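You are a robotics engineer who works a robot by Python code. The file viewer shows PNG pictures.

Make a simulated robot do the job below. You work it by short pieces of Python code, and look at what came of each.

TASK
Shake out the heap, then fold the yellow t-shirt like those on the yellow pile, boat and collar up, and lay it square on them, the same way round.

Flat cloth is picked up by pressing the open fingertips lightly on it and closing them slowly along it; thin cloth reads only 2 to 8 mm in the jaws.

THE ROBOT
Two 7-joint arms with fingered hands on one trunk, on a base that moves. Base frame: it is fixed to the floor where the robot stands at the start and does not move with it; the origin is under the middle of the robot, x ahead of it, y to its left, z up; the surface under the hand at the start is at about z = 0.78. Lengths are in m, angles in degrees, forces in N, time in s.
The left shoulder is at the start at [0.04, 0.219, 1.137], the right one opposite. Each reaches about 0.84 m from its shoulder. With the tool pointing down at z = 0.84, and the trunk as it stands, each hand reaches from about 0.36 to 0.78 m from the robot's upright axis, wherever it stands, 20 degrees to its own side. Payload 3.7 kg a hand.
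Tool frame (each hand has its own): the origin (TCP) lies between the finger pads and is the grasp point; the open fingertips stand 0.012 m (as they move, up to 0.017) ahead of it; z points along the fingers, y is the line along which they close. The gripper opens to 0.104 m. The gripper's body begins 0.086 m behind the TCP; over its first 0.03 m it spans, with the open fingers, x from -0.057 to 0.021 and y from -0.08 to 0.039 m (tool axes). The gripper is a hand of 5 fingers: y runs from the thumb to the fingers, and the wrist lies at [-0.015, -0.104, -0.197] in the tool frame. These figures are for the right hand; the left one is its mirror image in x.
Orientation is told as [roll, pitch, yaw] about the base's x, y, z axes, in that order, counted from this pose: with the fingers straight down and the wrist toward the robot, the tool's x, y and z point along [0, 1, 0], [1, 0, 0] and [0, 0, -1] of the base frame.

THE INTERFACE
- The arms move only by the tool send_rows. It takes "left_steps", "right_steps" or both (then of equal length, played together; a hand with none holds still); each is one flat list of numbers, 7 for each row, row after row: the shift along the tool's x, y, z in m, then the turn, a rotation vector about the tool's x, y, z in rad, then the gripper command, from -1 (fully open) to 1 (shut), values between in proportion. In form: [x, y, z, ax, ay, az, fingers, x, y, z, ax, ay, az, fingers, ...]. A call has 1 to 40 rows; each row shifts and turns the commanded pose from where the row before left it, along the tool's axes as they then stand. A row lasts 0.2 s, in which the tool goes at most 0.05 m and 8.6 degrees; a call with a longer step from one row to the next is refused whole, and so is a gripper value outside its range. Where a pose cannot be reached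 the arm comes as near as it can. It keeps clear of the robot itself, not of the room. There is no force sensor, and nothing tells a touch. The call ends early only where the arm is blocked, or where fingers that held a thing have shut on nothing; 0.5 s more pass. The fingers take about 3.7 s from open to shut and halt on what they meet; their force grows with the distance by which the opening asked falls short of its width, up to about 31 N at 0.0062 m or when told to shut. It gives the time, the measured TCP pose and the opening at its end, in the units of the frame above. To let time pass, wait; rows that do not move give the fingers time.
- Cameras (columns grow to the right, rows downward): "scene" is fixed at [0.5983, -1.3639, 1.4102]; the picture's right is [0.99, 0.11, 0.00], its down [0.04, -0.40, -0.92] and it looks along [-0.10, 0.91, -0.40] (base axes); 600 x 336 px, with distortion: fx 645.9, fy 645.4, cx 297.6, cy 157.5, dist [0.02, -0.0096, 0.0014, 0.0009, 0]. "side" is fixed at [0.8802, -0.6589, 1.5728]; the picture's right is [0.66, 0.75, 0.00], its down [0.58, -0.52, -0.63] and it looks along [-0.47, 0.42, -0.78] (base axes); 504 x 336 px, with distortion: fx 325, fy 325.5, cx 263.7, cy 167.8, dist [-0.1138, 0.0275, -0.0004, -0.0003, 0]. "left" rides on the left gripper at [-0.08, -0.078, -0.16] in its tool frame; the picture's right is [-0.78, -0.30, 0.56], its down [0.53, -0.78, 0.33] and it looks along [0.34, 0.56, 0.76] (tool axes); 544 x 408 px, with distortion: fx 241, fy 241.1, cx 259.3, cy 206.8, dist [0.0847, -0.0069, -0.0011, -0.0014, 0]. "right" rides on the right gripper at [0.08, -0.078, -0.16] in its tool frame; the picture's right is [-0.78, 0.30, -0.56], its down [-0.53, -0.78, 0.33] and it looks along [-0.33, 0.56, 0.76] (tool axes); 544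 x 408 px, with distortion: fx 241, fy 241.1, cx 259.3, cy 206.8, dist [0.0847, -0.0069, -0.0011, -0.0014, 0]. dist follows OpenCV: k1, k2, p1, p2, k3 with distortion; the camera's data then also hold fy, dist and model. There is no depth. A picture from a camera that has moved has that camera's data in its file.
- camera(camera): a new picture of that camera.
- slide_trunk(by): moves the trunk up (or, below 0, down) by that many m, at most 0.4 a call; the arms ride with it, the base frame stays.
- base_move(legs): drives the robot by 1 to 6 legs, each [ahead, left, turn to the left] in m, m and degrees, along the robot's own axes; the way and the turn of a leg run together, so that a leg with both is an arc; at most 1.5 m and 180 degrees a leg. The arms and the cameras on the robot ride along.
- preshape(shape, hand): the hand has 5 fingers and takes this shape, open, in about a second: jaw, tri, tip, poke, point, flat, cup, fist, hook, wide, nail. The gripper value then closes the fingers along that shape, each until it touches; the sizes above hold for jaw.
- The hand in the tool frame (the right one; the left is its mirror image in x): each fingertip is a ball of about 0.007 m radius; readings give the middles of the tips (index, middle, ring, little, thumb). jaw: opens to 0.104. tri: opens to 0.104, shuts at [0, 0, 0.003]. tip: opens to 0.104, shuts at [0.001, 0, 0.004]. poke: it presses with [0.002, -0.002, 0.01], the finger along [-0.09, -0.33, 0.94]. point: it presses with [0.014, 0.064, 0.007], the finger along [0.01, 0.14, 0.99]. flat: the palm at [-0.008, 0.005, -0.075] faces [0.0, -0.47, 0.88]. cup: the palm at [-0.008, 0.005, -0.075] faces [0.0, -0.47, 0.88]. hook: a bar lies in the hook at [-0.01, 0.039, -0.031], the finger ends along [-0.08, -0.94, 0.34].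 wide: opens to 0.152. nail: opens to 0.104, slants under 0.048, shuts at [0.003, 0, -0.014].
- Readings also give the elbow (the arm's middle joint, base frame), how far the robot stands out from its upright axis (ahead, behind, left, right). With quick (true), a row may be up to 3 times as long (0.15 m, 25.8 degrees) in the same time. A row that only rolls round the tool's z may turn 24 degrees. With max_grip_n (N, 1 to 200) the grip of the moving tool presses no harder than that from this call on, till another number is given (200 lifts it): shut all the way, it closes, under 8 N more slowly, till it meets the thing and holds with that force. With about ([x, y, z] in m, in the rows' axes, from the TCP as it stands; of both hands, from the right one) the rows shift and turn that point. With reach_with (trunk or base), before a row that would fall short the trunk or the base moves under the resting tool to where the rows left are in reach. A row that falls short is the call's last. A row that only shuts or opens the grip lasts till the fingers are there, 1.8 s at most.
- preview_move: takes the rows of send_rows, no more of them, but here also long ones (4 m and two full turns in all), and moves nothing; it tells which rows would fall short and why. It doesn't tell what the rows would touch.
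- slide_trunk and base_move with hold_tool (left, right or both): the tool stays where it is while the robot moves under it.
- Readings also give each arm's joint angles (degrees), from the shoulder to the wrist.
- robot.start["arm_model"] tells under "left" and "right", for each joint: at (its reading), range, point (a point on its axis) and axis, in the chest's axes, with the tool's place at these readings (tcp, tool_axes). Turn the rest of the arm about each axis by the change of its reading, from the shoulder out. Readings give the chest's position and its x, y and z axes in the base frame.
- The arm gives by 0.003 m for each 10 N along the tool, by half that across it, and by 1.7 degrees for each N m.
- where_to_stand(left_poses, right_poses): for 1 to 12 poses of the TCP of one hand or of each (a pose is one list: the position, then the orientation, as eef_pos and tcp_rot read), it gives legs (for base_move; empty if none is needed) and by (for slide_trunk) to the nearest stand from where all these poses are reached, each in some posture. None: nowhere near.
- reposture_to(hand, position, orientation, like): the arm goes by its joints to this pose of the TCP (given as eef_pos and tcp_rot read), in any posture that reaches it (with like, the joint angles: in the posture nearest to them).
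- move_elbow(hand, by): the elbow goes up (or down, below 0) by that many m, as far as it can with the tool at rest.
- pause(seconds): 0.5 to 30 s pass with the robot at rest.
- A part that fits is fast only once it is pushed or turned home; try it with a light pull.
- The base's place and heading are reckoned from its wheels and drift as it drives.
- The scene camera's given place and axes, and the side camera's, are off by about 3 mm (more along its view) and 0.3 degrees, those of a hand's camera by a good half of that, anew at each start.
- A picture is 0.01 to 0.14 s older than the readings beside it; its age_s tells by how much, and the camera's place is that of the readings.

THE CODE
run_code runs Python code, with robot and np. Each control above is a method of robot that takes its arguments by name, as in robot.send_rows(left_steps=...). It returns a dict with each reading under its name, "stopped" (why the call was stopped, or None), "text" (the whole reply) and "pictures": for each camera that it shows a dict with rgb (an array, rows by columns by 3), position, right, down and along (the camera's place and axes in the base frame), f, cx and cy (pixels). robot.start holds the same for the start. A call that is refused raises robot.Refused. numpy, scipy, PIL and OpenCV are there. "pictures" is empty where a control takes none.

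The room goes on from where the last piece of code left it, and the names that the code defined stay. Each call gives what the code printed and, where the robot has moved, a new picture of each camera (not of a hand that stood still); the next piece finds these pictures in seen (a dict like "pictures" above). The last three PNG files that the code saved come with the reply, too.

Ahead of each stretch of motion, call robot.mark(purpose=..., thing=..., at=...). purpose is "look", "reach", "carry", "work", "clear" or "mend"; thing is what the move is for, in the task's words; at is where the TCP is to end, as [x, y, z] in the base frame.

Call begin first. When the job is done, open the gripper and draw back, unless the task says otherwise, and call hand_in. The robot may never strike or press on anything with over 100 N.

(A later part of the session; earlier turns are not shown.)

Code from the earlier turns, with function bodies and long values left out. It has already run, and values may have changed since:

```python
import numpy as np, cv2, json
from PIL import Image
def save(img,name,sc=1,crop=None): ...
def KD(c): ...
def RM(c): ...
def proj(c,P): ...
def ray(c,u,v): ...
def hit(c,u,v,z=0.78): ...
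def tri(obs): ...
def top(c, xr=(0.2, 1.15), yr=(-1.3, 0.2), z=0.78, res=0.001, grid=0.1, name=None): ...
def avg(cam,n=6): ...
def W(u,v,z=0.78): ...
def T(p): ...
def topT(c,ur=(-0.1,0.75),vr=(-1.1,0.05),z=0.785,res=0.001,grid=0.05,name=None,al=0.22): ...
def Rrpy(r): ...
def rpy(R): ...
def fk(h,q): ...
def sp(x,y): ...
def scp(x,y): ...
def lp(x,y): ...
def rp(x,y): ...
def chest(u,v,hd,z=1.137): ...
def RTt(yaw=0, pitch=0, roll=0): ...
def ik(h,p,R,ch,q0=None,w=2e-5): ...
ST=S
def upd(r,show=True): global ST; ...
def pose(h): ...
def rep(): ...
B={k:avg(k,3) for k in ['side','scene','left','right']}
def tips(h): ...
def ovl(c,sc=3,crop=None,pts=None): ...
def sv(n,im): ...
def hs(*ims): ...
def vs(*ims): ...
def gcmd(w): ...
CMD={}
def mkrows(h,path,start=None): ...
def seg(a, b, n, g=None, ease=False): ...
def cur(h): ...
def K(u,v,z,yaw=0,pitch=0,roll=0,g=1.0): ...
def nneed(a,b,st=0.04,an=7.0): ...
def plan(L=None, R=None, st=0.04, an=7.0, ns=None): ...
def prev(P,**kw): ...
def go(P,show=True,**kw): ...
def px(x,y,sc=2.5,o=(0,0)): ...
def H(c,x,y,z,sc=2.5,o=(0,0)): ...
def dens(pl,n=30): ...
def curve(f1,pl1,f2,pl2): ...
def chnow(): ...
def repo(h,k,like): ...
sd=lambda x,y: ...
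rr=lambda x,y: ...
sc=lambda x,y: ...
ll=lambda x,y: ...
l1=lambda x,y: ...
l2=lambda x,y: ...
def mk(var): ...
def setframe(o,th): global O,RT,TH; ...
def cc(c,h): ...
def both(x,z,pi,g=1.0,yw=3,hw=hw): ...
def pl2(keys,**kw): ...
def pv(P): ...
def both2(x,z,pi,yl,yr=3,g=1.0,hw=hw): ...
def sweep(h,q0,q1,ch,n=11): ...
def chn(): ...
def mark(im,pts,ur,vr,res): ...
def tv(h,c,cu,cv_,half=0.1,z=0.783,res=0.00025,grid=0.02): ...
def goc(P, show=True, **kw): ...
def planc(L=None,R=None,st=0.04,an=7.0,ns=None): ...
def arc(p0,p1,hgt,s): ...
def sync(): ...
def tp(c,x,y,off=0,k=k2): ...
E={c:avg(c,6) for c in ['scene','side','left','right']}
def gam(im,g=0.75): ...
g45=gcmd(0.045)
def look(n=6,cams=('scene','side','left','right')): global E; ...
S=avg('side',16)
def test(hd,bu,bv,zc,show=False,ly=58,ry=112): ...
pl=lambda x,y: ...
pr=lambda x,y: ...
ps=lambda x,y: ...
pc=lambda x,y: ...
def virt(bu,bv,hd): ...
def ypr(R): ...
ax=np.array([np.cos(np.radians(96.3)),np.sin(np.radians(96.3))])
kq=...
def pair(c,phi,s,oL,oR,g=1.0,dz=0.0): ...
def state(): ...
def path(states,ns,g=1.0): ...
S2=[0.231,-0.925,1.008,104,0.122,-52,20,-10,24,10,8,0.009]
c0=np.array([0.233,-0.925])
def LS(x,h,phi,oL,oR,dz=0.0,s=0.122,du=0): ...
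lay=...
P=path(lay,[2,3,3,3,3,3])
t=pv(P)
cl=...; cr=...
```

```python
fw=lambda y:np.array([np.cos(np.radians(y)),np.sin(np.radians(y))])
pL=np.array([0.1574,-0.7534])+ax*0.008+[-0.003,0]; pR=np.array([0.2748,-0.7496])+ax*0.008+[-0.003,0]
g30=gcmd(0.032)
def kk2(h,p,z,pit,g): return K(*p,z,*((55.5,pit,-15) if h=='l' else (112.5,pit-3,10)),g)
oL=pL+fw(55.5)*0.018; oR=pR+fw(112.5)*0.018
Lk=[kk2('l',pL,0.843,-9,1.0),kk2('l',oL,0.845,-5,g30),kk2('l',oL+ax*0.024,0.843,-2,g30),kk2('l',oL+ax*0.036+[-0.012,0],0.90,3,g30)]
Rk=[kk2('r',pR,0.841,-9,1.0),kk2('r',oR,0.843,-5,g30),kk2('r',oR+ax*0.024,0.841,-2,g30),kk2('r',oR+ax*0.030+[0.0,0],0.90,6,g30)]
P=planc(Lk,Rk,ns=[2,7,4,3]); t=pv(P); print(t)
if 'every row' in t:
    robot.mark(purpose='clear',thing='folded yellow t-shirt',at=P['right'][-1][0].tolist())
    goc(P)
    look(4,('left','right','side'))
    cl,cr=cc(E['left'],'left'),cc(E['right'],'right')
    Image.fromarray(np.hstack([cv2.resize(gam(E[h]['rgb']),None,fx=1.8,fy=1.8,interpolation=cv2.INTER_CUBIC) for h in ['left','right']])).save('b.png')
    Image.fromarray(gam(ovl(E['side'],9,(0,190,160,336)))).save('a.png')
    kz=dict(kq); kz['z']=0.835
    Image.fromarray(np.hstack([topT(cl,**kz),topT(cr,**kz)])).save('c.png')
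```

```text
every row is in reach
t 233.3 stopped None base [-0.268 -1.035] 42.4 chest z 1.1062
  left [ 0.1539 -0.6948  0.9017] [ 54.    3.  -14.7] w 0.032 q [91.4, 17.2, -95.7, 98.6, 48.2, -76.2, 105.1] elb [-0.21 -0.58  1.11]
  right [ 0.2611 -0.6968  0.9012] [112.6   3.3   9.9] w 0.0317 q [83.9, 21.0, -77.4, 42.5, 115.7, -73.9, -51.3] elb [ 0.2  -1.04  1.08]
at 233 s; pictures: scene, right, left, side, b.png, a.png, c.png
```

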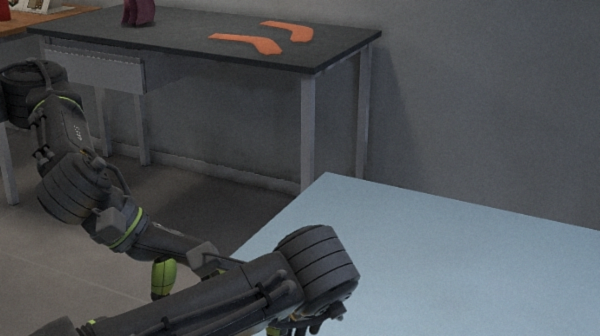

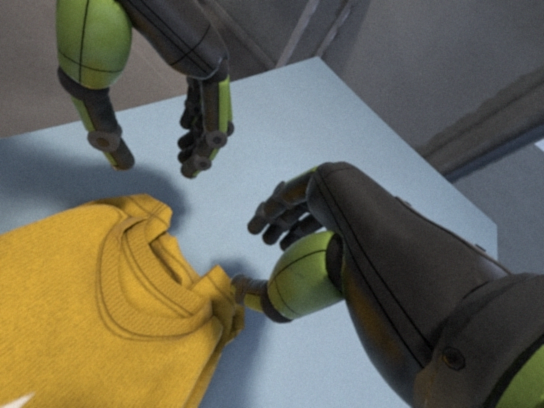

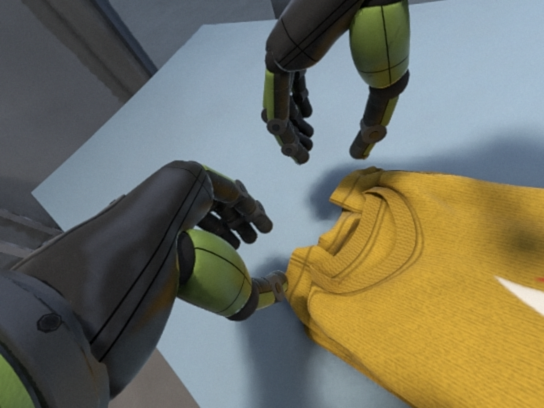

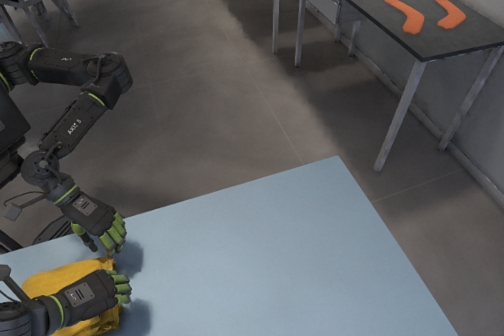

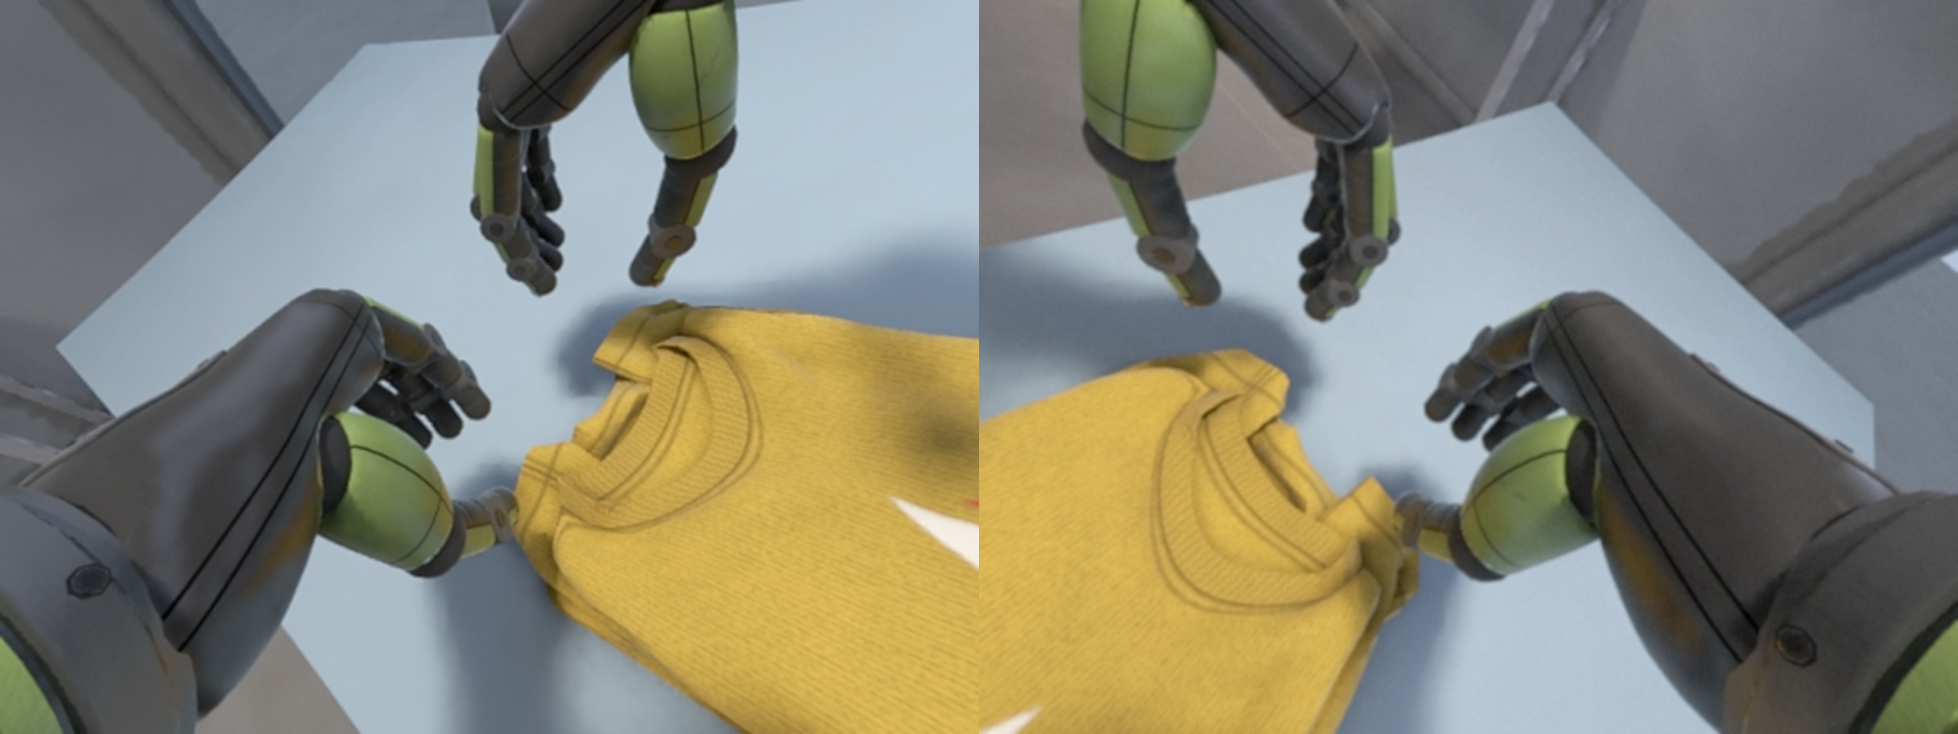

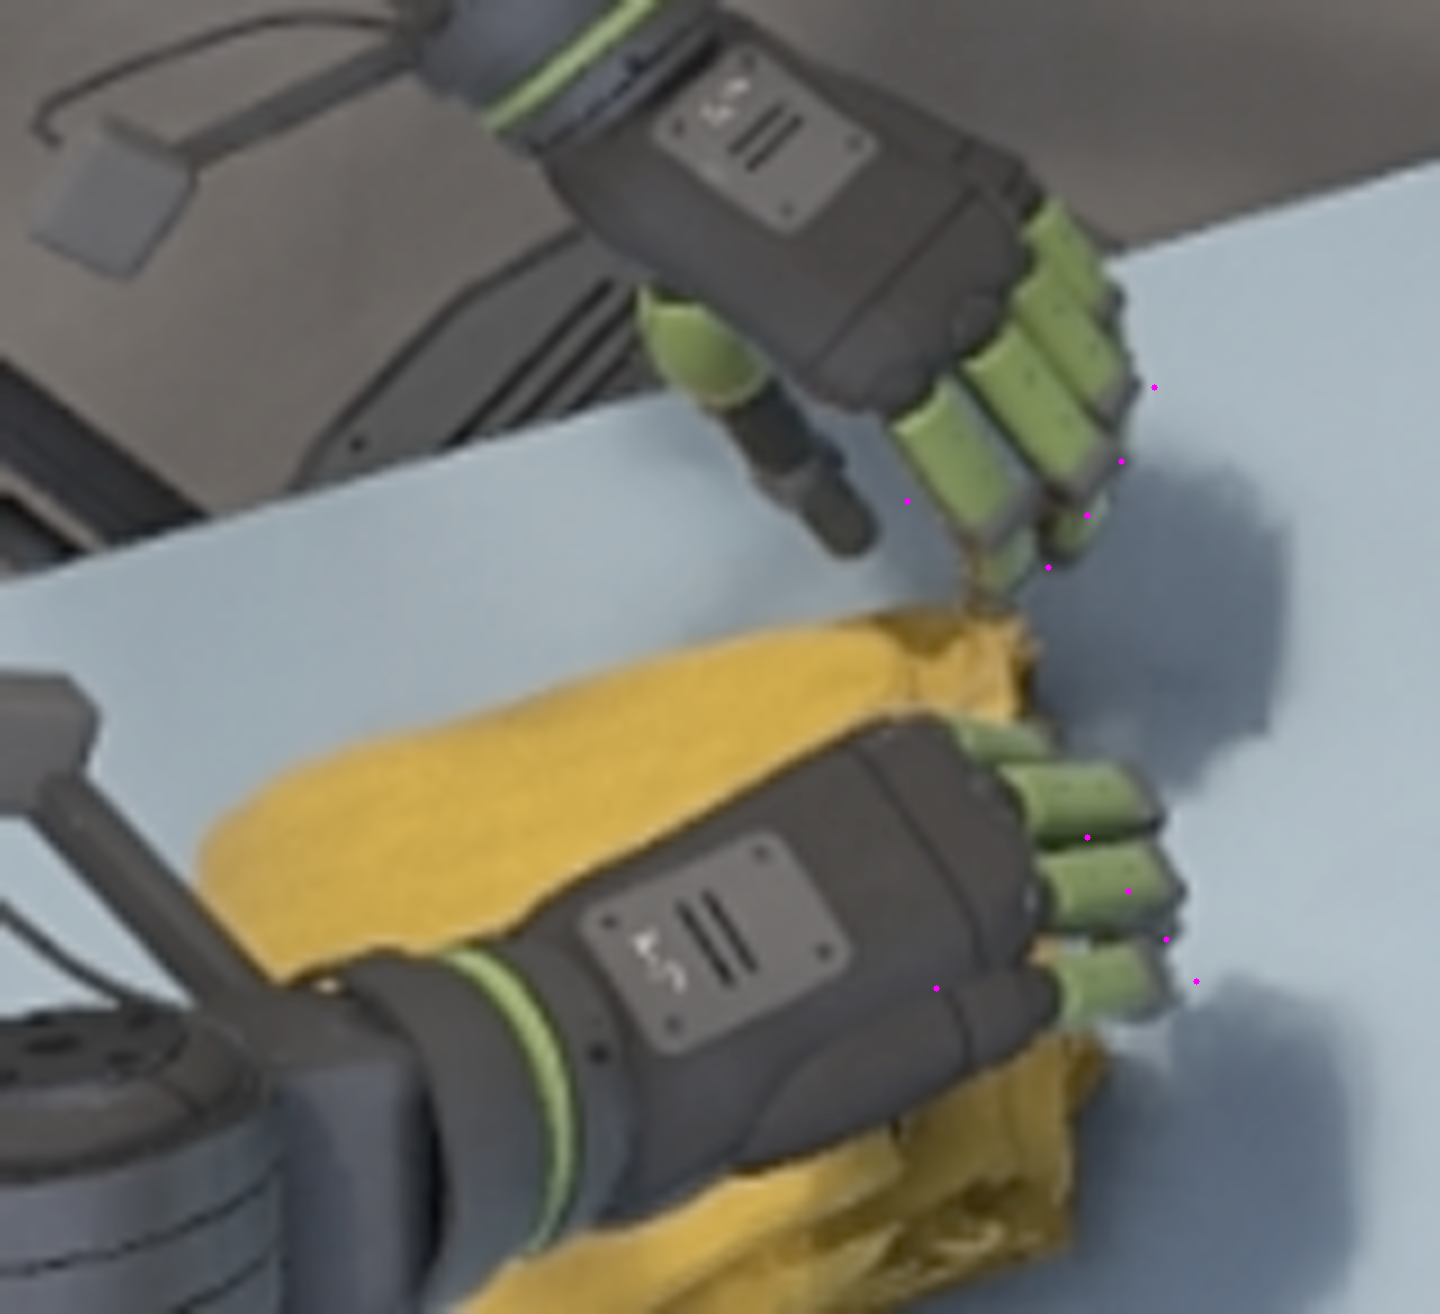

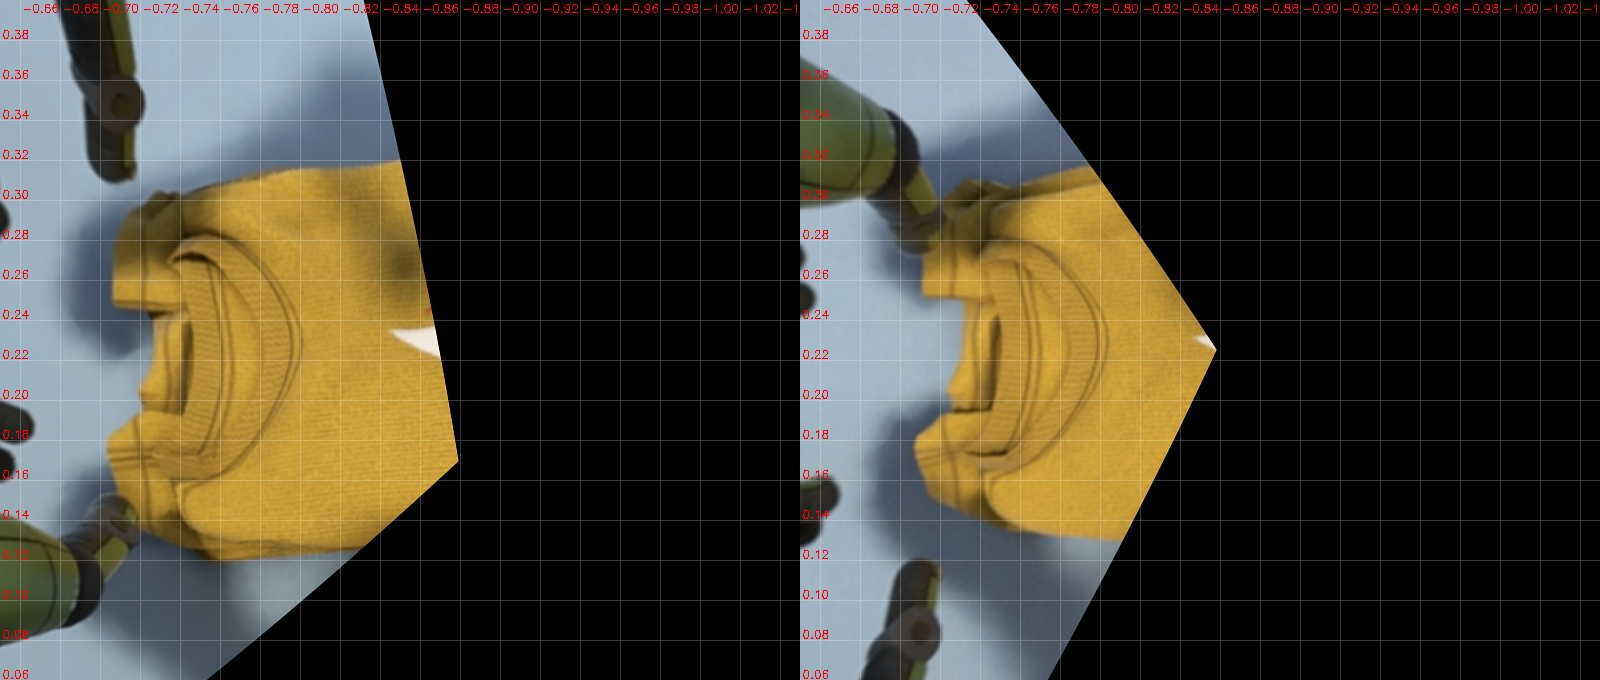

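```python
g70=gcmd(0.07)
Lk=[K(0.10,-0.69,0.96,30,5,-8,g45),K(0.03,-0.72,1.0,0,5,0,g70)]
Rk=[K(0.29,-0.82,0.98,100,5,5,g45),K(0.27,-1.03,1.0,85,5,0,g70)]
P=planc(Lk,Rk,ns=[5,7]); t=pv(P); print(t)
if 'every row' in t:
    robot.mark(purpose='clear',thing='folded yellow t-shirt',at=P['right'][-1][0].tolist())
    goc(P)
    look(8,('left','right','side'))
    cl,cr=cc(E['left'],'left'),cc(E['right'],'right')
    Image.fromarray(np.hstack([cv2.resize(gam(E[h]['rgb']),None,fx=1.8,fy=1.8,interpolation=cv2.INTER_CUBIC) for h in ['left','right']])).save('b.png')
    Image.fromarray(gam(ovl(E['side'],12,(10,235,140,336),pts=[W(0,0,0)]))).save('a.png')
    kz=dict(ur=(0.06,0.38),vr=(-1.0,-0.67),z=0.835,res=0.0005,grid=0.02)
    Image.fromarray(np.hstack([topT(E['side'],**kz),topT(cl,**kz),topT(cr,**kz)])).save('c.png')
```

```text
every row is in reach
t 236.3 stopped None base [-0.268 -1.035] 42.4 chest z 1.1063
  left [ 0.0359 -0.7173  1.0017] [-1.7  4.9  0. ] w 0.0694 q [104.0, 40.5, -89.4, 119.4, 77.4, -59.8, 42.1] elb [-0.33 -0.54  1.17]
  right [ 0.2702 -1.0316  0.9999] [85.3  5.1  0. ] w 0.0714 q [86.7, 91.6, -70.9, 112.1, 112.0, -65.4, -23.3] elb [ 0.13 -1.4   1.11]
at 236 s; pictures: scene, right, left, side, b.png, a.png, c.png
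```

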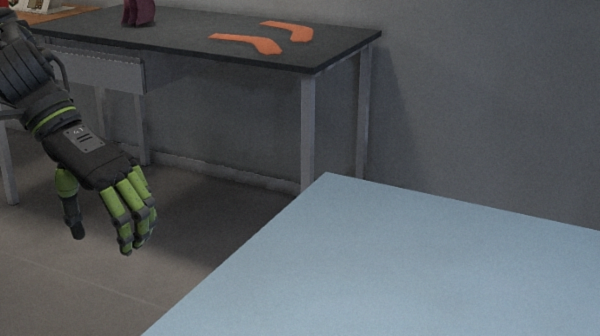

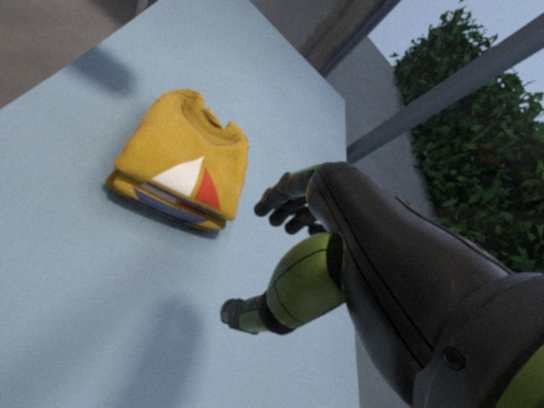

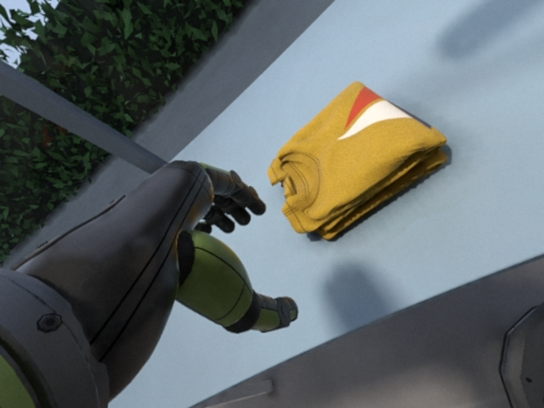

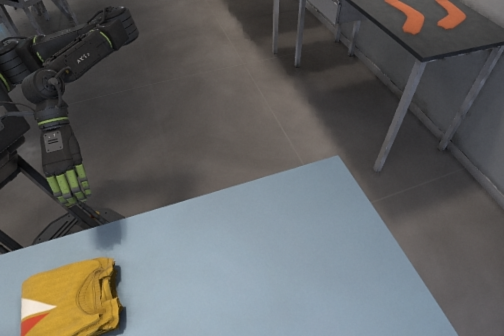

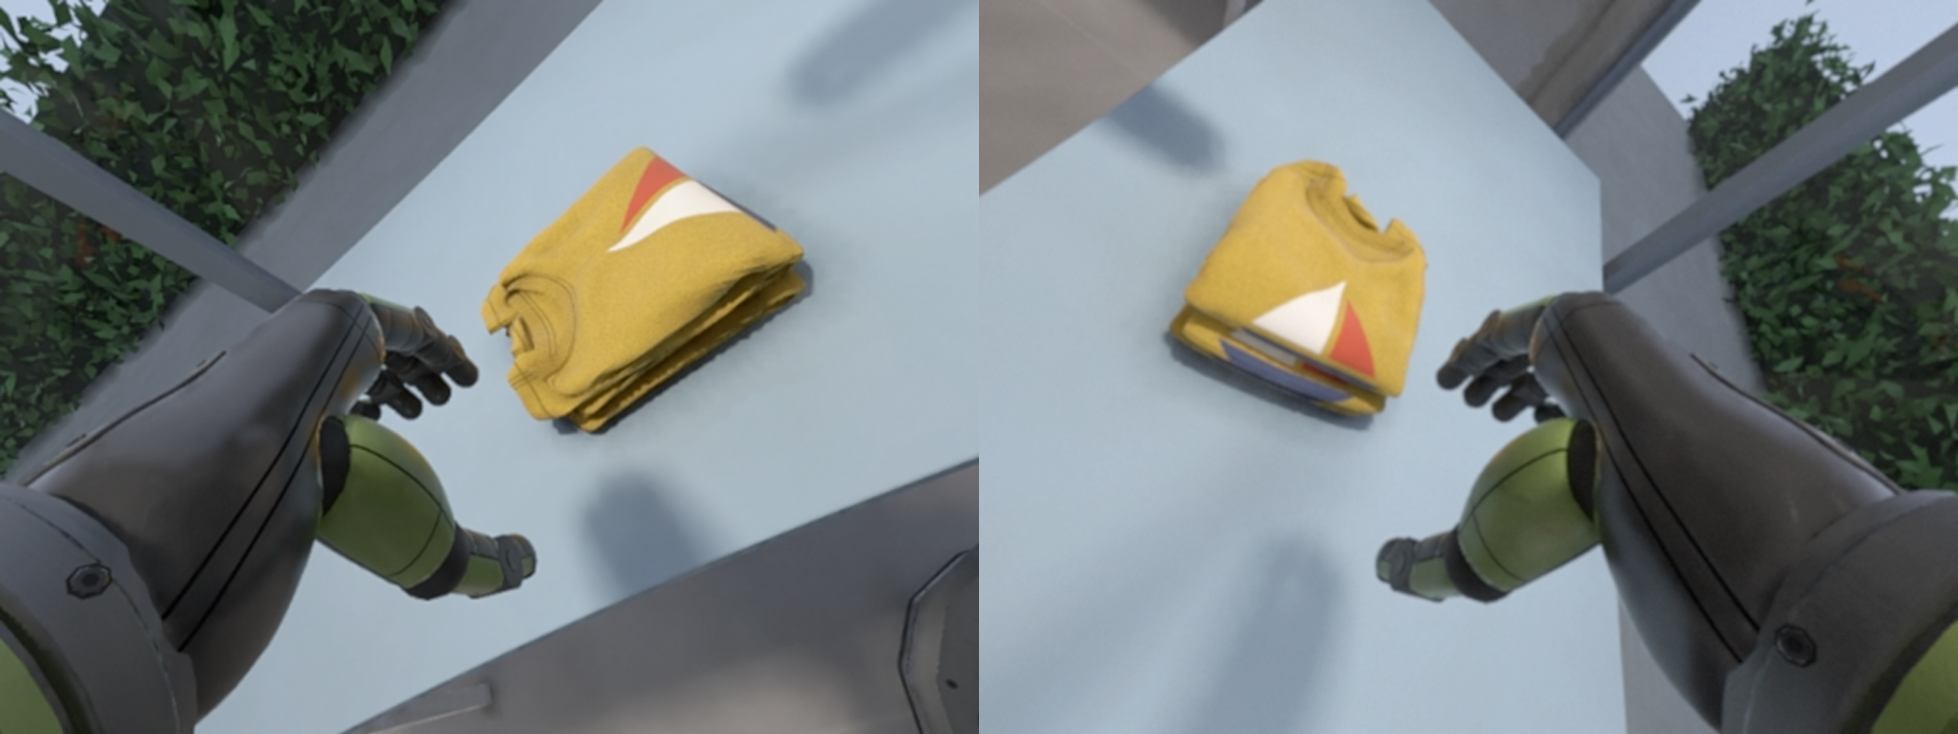

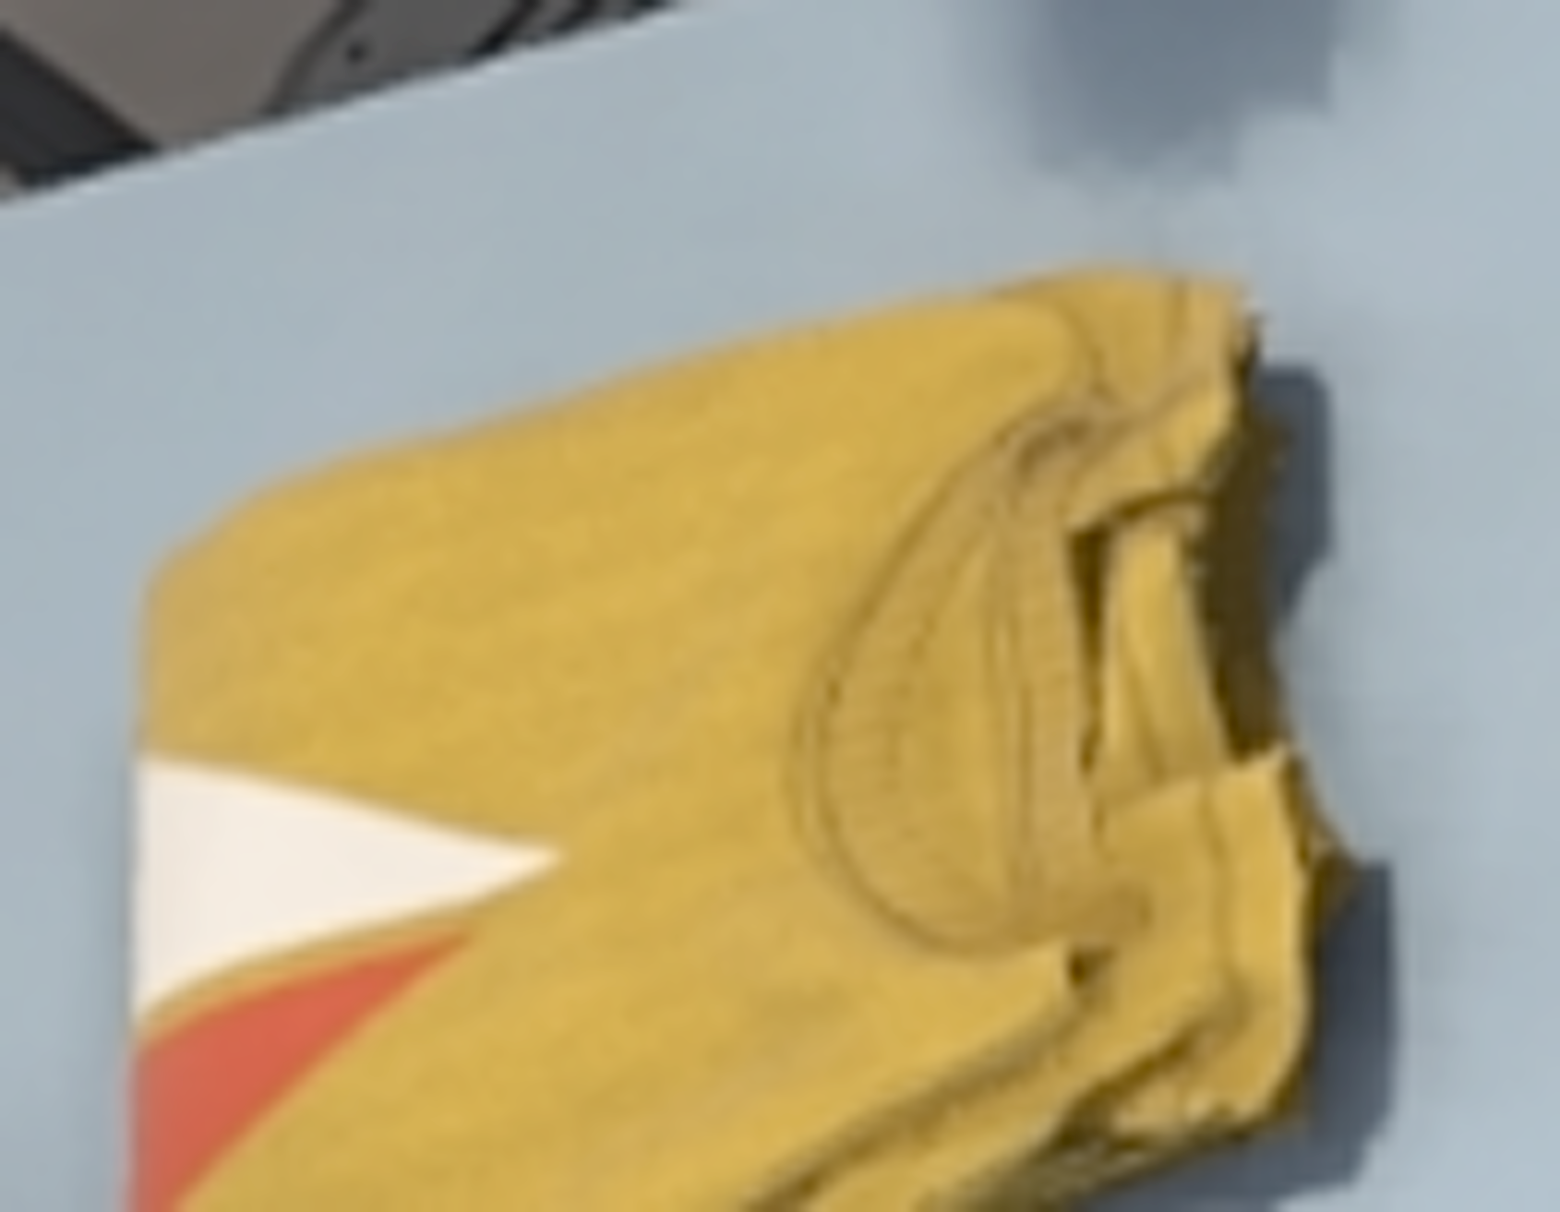

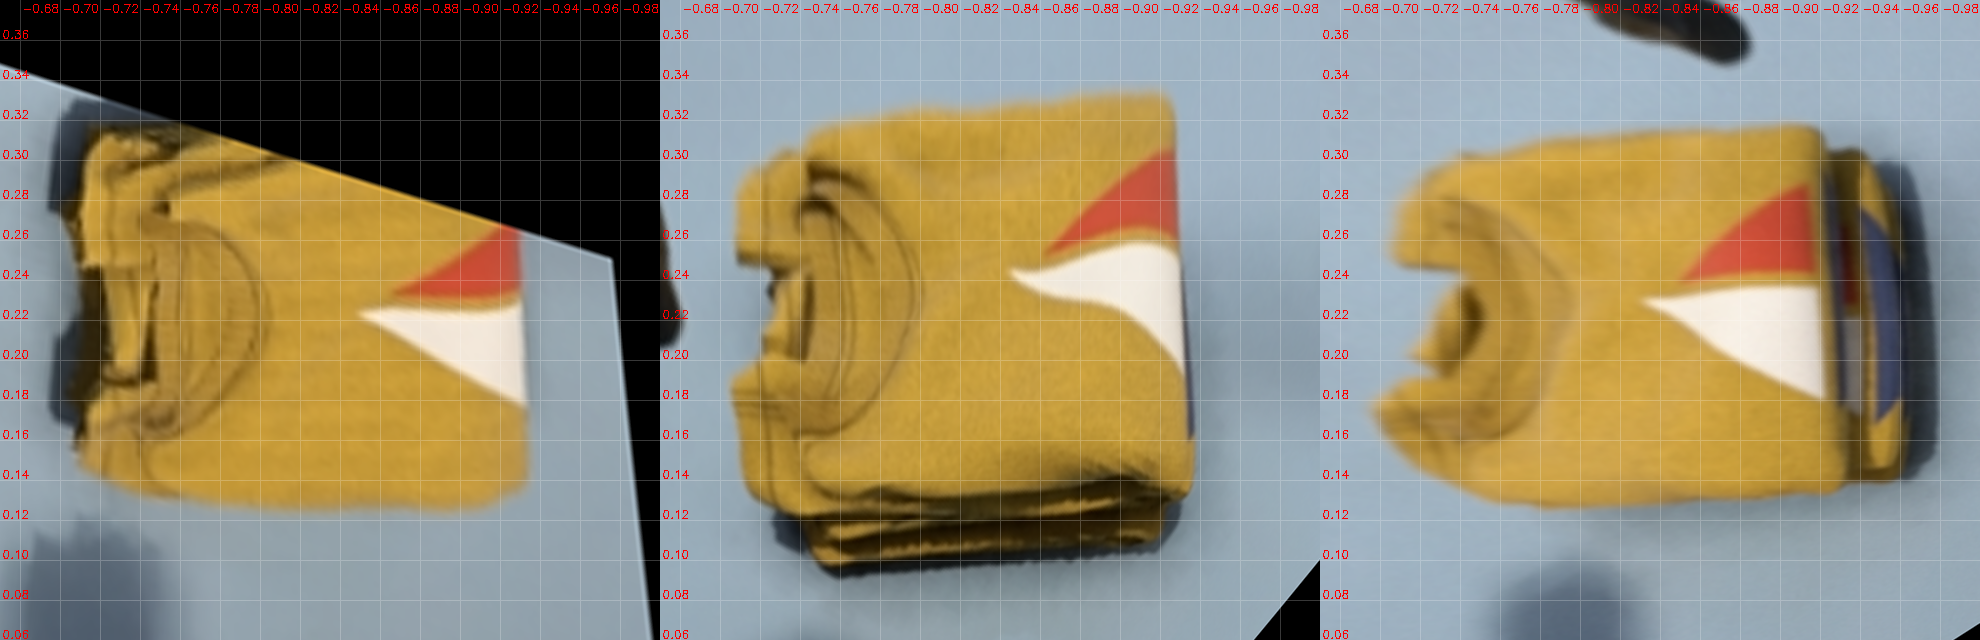

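```python
look(14,('left','right','side'))
cl,cr=cc(E['left'],'left'),cc(E['right'],'right')
Image.fromarray(gam(ovl(E['left'],9,(255,70,465,250),pts=[W(0,0,0)]),.7)).save('a.png')
Image.fromarray(gam(ovl(E['right'],10,(95,80,265,245),pts=[W(0,0,0)]),.7)).save('b.png')
```

```text
at 236 s; pictures: a.png, b.png
```

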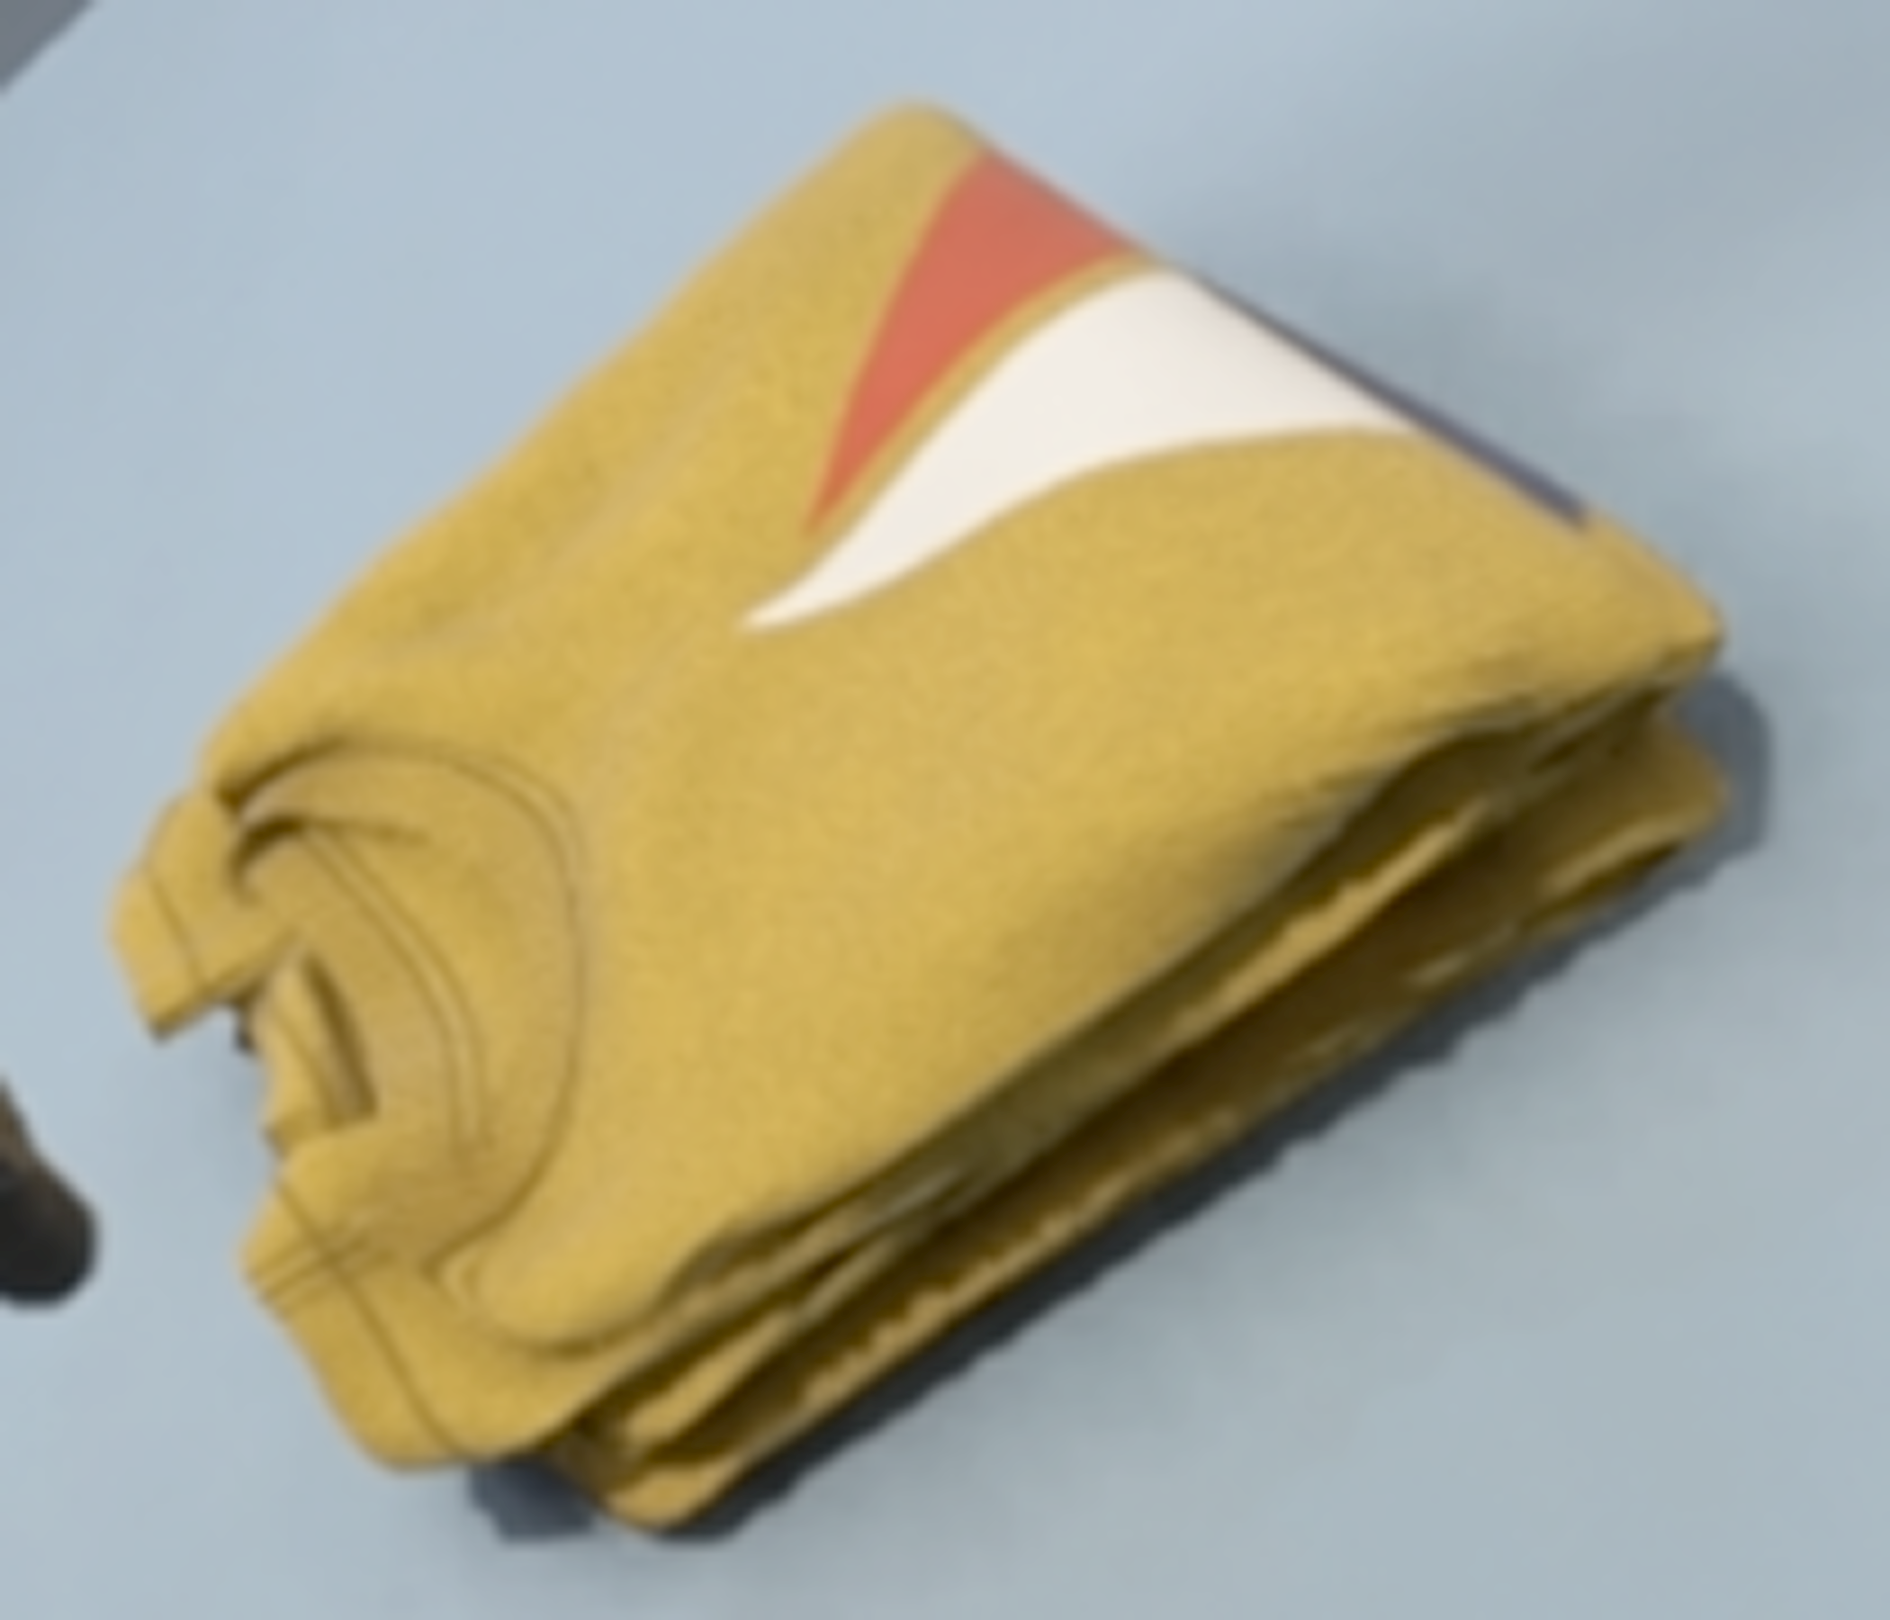

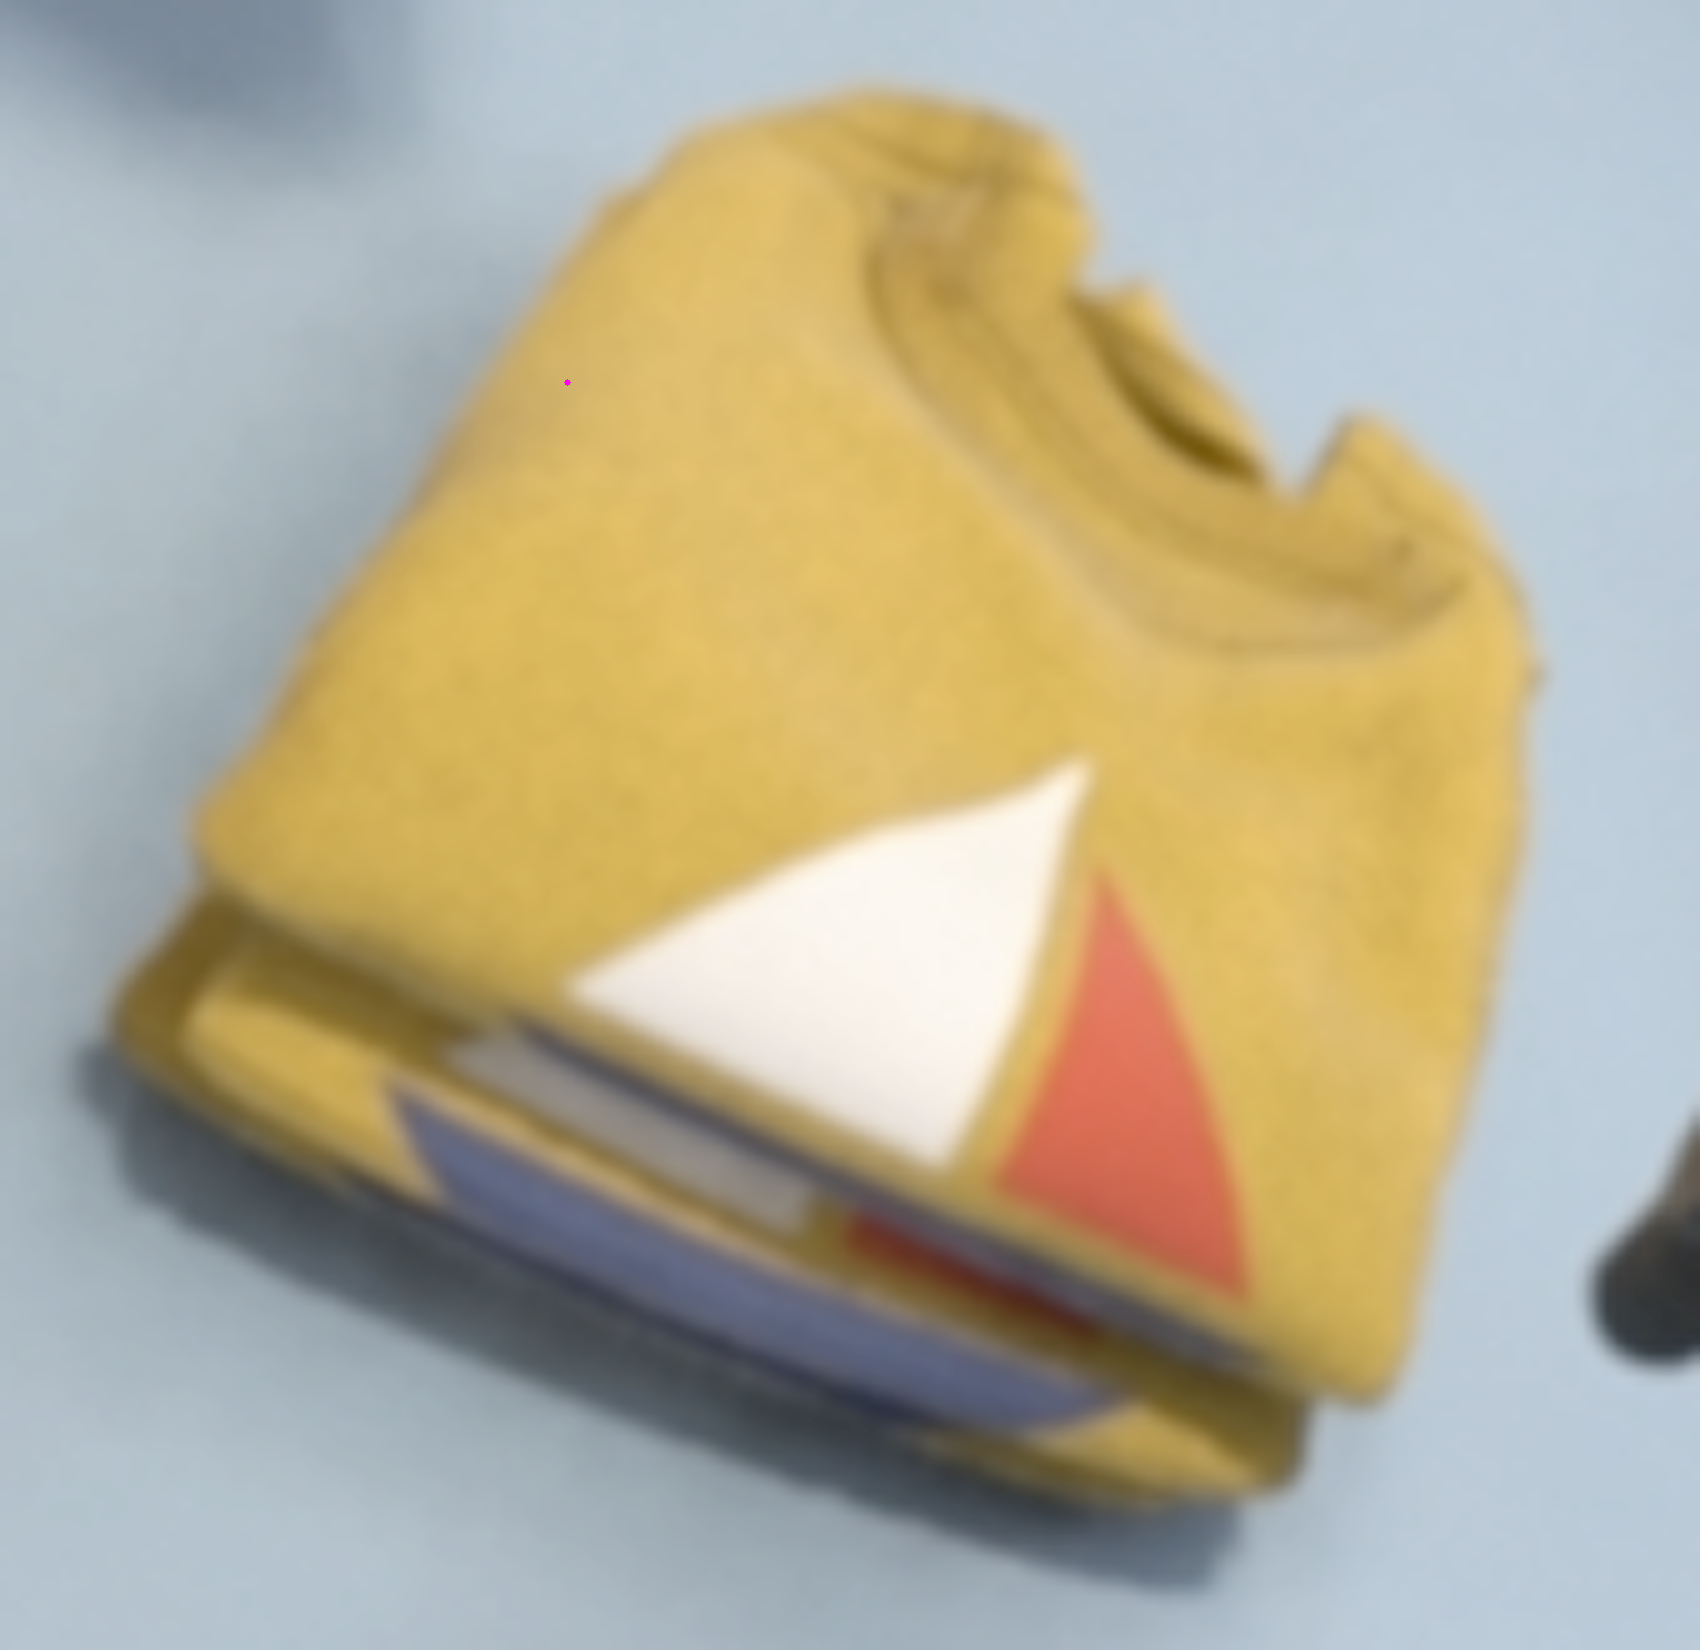

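```python
pl=lambda x,y:(cl,*px(x,y,9,(255,70))); pr=lambda x,y:(cr,*px(x,y,10,(95,80))); ps=lambda x,y:(E['side'],*px(x,y,12,(10,235)))
pts=dict(apex=[pl(738,628),pr(1092,757),ps(567,855)],redapex=[pl(805,540),pr(1100,865),ps(478,930)],whiteNear=[pl(1425,435),pr(565,985),ps(140,752)],
 foldNear=[pl(1722,635),pr(195,830),ps(150,590)],foldFar=[pl(915,100),pr(1385,1395)],flapFar=[pl(160,1035),pr(1350,418),ps(1290,755)],flapNear=[pl(245,1262),pr(1045,135)],
 collarBottom=[pl(582,905),ps(792,735)],hullNear=[pl(1590,522),pr(505,1015)],lowFoldNear=[pl(1725,795),pr(115,1020)],shNear=[pl(545,1340),ps(1050,310)],bulge=[pl(1080,480),pr(880,828),ps(330,785)])
for n,o in pts.items():
    p,e=tri(o); print(n,T(p).round(3),e)
# the pile alone, from the earlier pictures
print('pile apex',T(tri([(S,*px(668,735,12,(10,245))),(B['right'],*px(615,617,2.5))])[0]).round(3))
print('pile hull near tip now',T(hit(cr,*px(383,1080,10,(95,80)),0.808)).round(3),'far',T(hit(cr,*px(1143,1397,10,(95,80)),0.808)).round(3))
```

```text
apex [ 0.23  -0.842  0.849] [0.0013, 0.0013, 0.0008]
redapex [ 0.238 -0.859  0.847] [0.0015, 0.0015, 0.0007]
whiteNear [ 0.181 -0.927  0.845] [0.0012, 0.0008, 0.0011]
foldNear [ 0.137 -0.932  0.835] [0.0036, 0.0046, 0.0049]
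foldFar [ 0.313 -0.922  0.846] [0.0019, 0.0019]
flapFar [ 0.248 -0.71   0.835] [0.001, 0.001, 0.0003]
flapNear [ 0.176 -0.712  0.848] [0.0019, 0.0019]
collarBottom [ 0.213 -0.798  0.836] [0.0049, 0.0049]
hullNear [ 0.17  -0.934  0.832] [0.0075, 0.0075]
lowFoldNear [ 0.135 -0.934  0.793] [0.0003, 0.0003]
shNear [ 0.139 -0.749  0.833] [0.0002, 0.0002]
bulge [ 0.205 -0.887  0.856] [0.0048, 0.0015, 0.0041]
pile apex [ 0.221 -0.831  0.815]
pile hull near tip now [ 0.167 -0.932  0.808] far [ 0.286 -0.922  0.808]
at 236 s; pictures: none, as the robot has not moved
```

```python
palm=np.array([0.008,0.005,-0.075])
def PK(u,v,z,yaw=6,pitch=28,g=-1.0):
    R=RTt(yaw,pitch,0); return (W(u,v,z)-R@palm,R,g)
P=planc([PK(0.15,-0.83,0.94),PK(0.195,-0.868,0.885),PK(0.195,-0.868,0.84)],None,ns=[6,3,5]); print(pv(P))
k=PK(0.195,-0.868,0.84)
q,e,js=ik('left',k[0],k[1],chn(),np.array(ST['left_joint angles'])); print(q.round(),e,[T(j).round(2).tolist() for j in js[[3,5]]])
print('camera',T(k[0]+k[1]@np.array([-0.08,-0.078,-0.16])).round(3))
```

```text
every row is in reach
[ 61.  -1. -97.  84.  -4. -53.  82.] 2.6081046756582265e-05 [[-0.17, -0.68, 0.95], [0.04, -0.88, 0.9]]
camera [ 0.092 -0.967  0.876]
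at 236 s; pictures: scene, side
```

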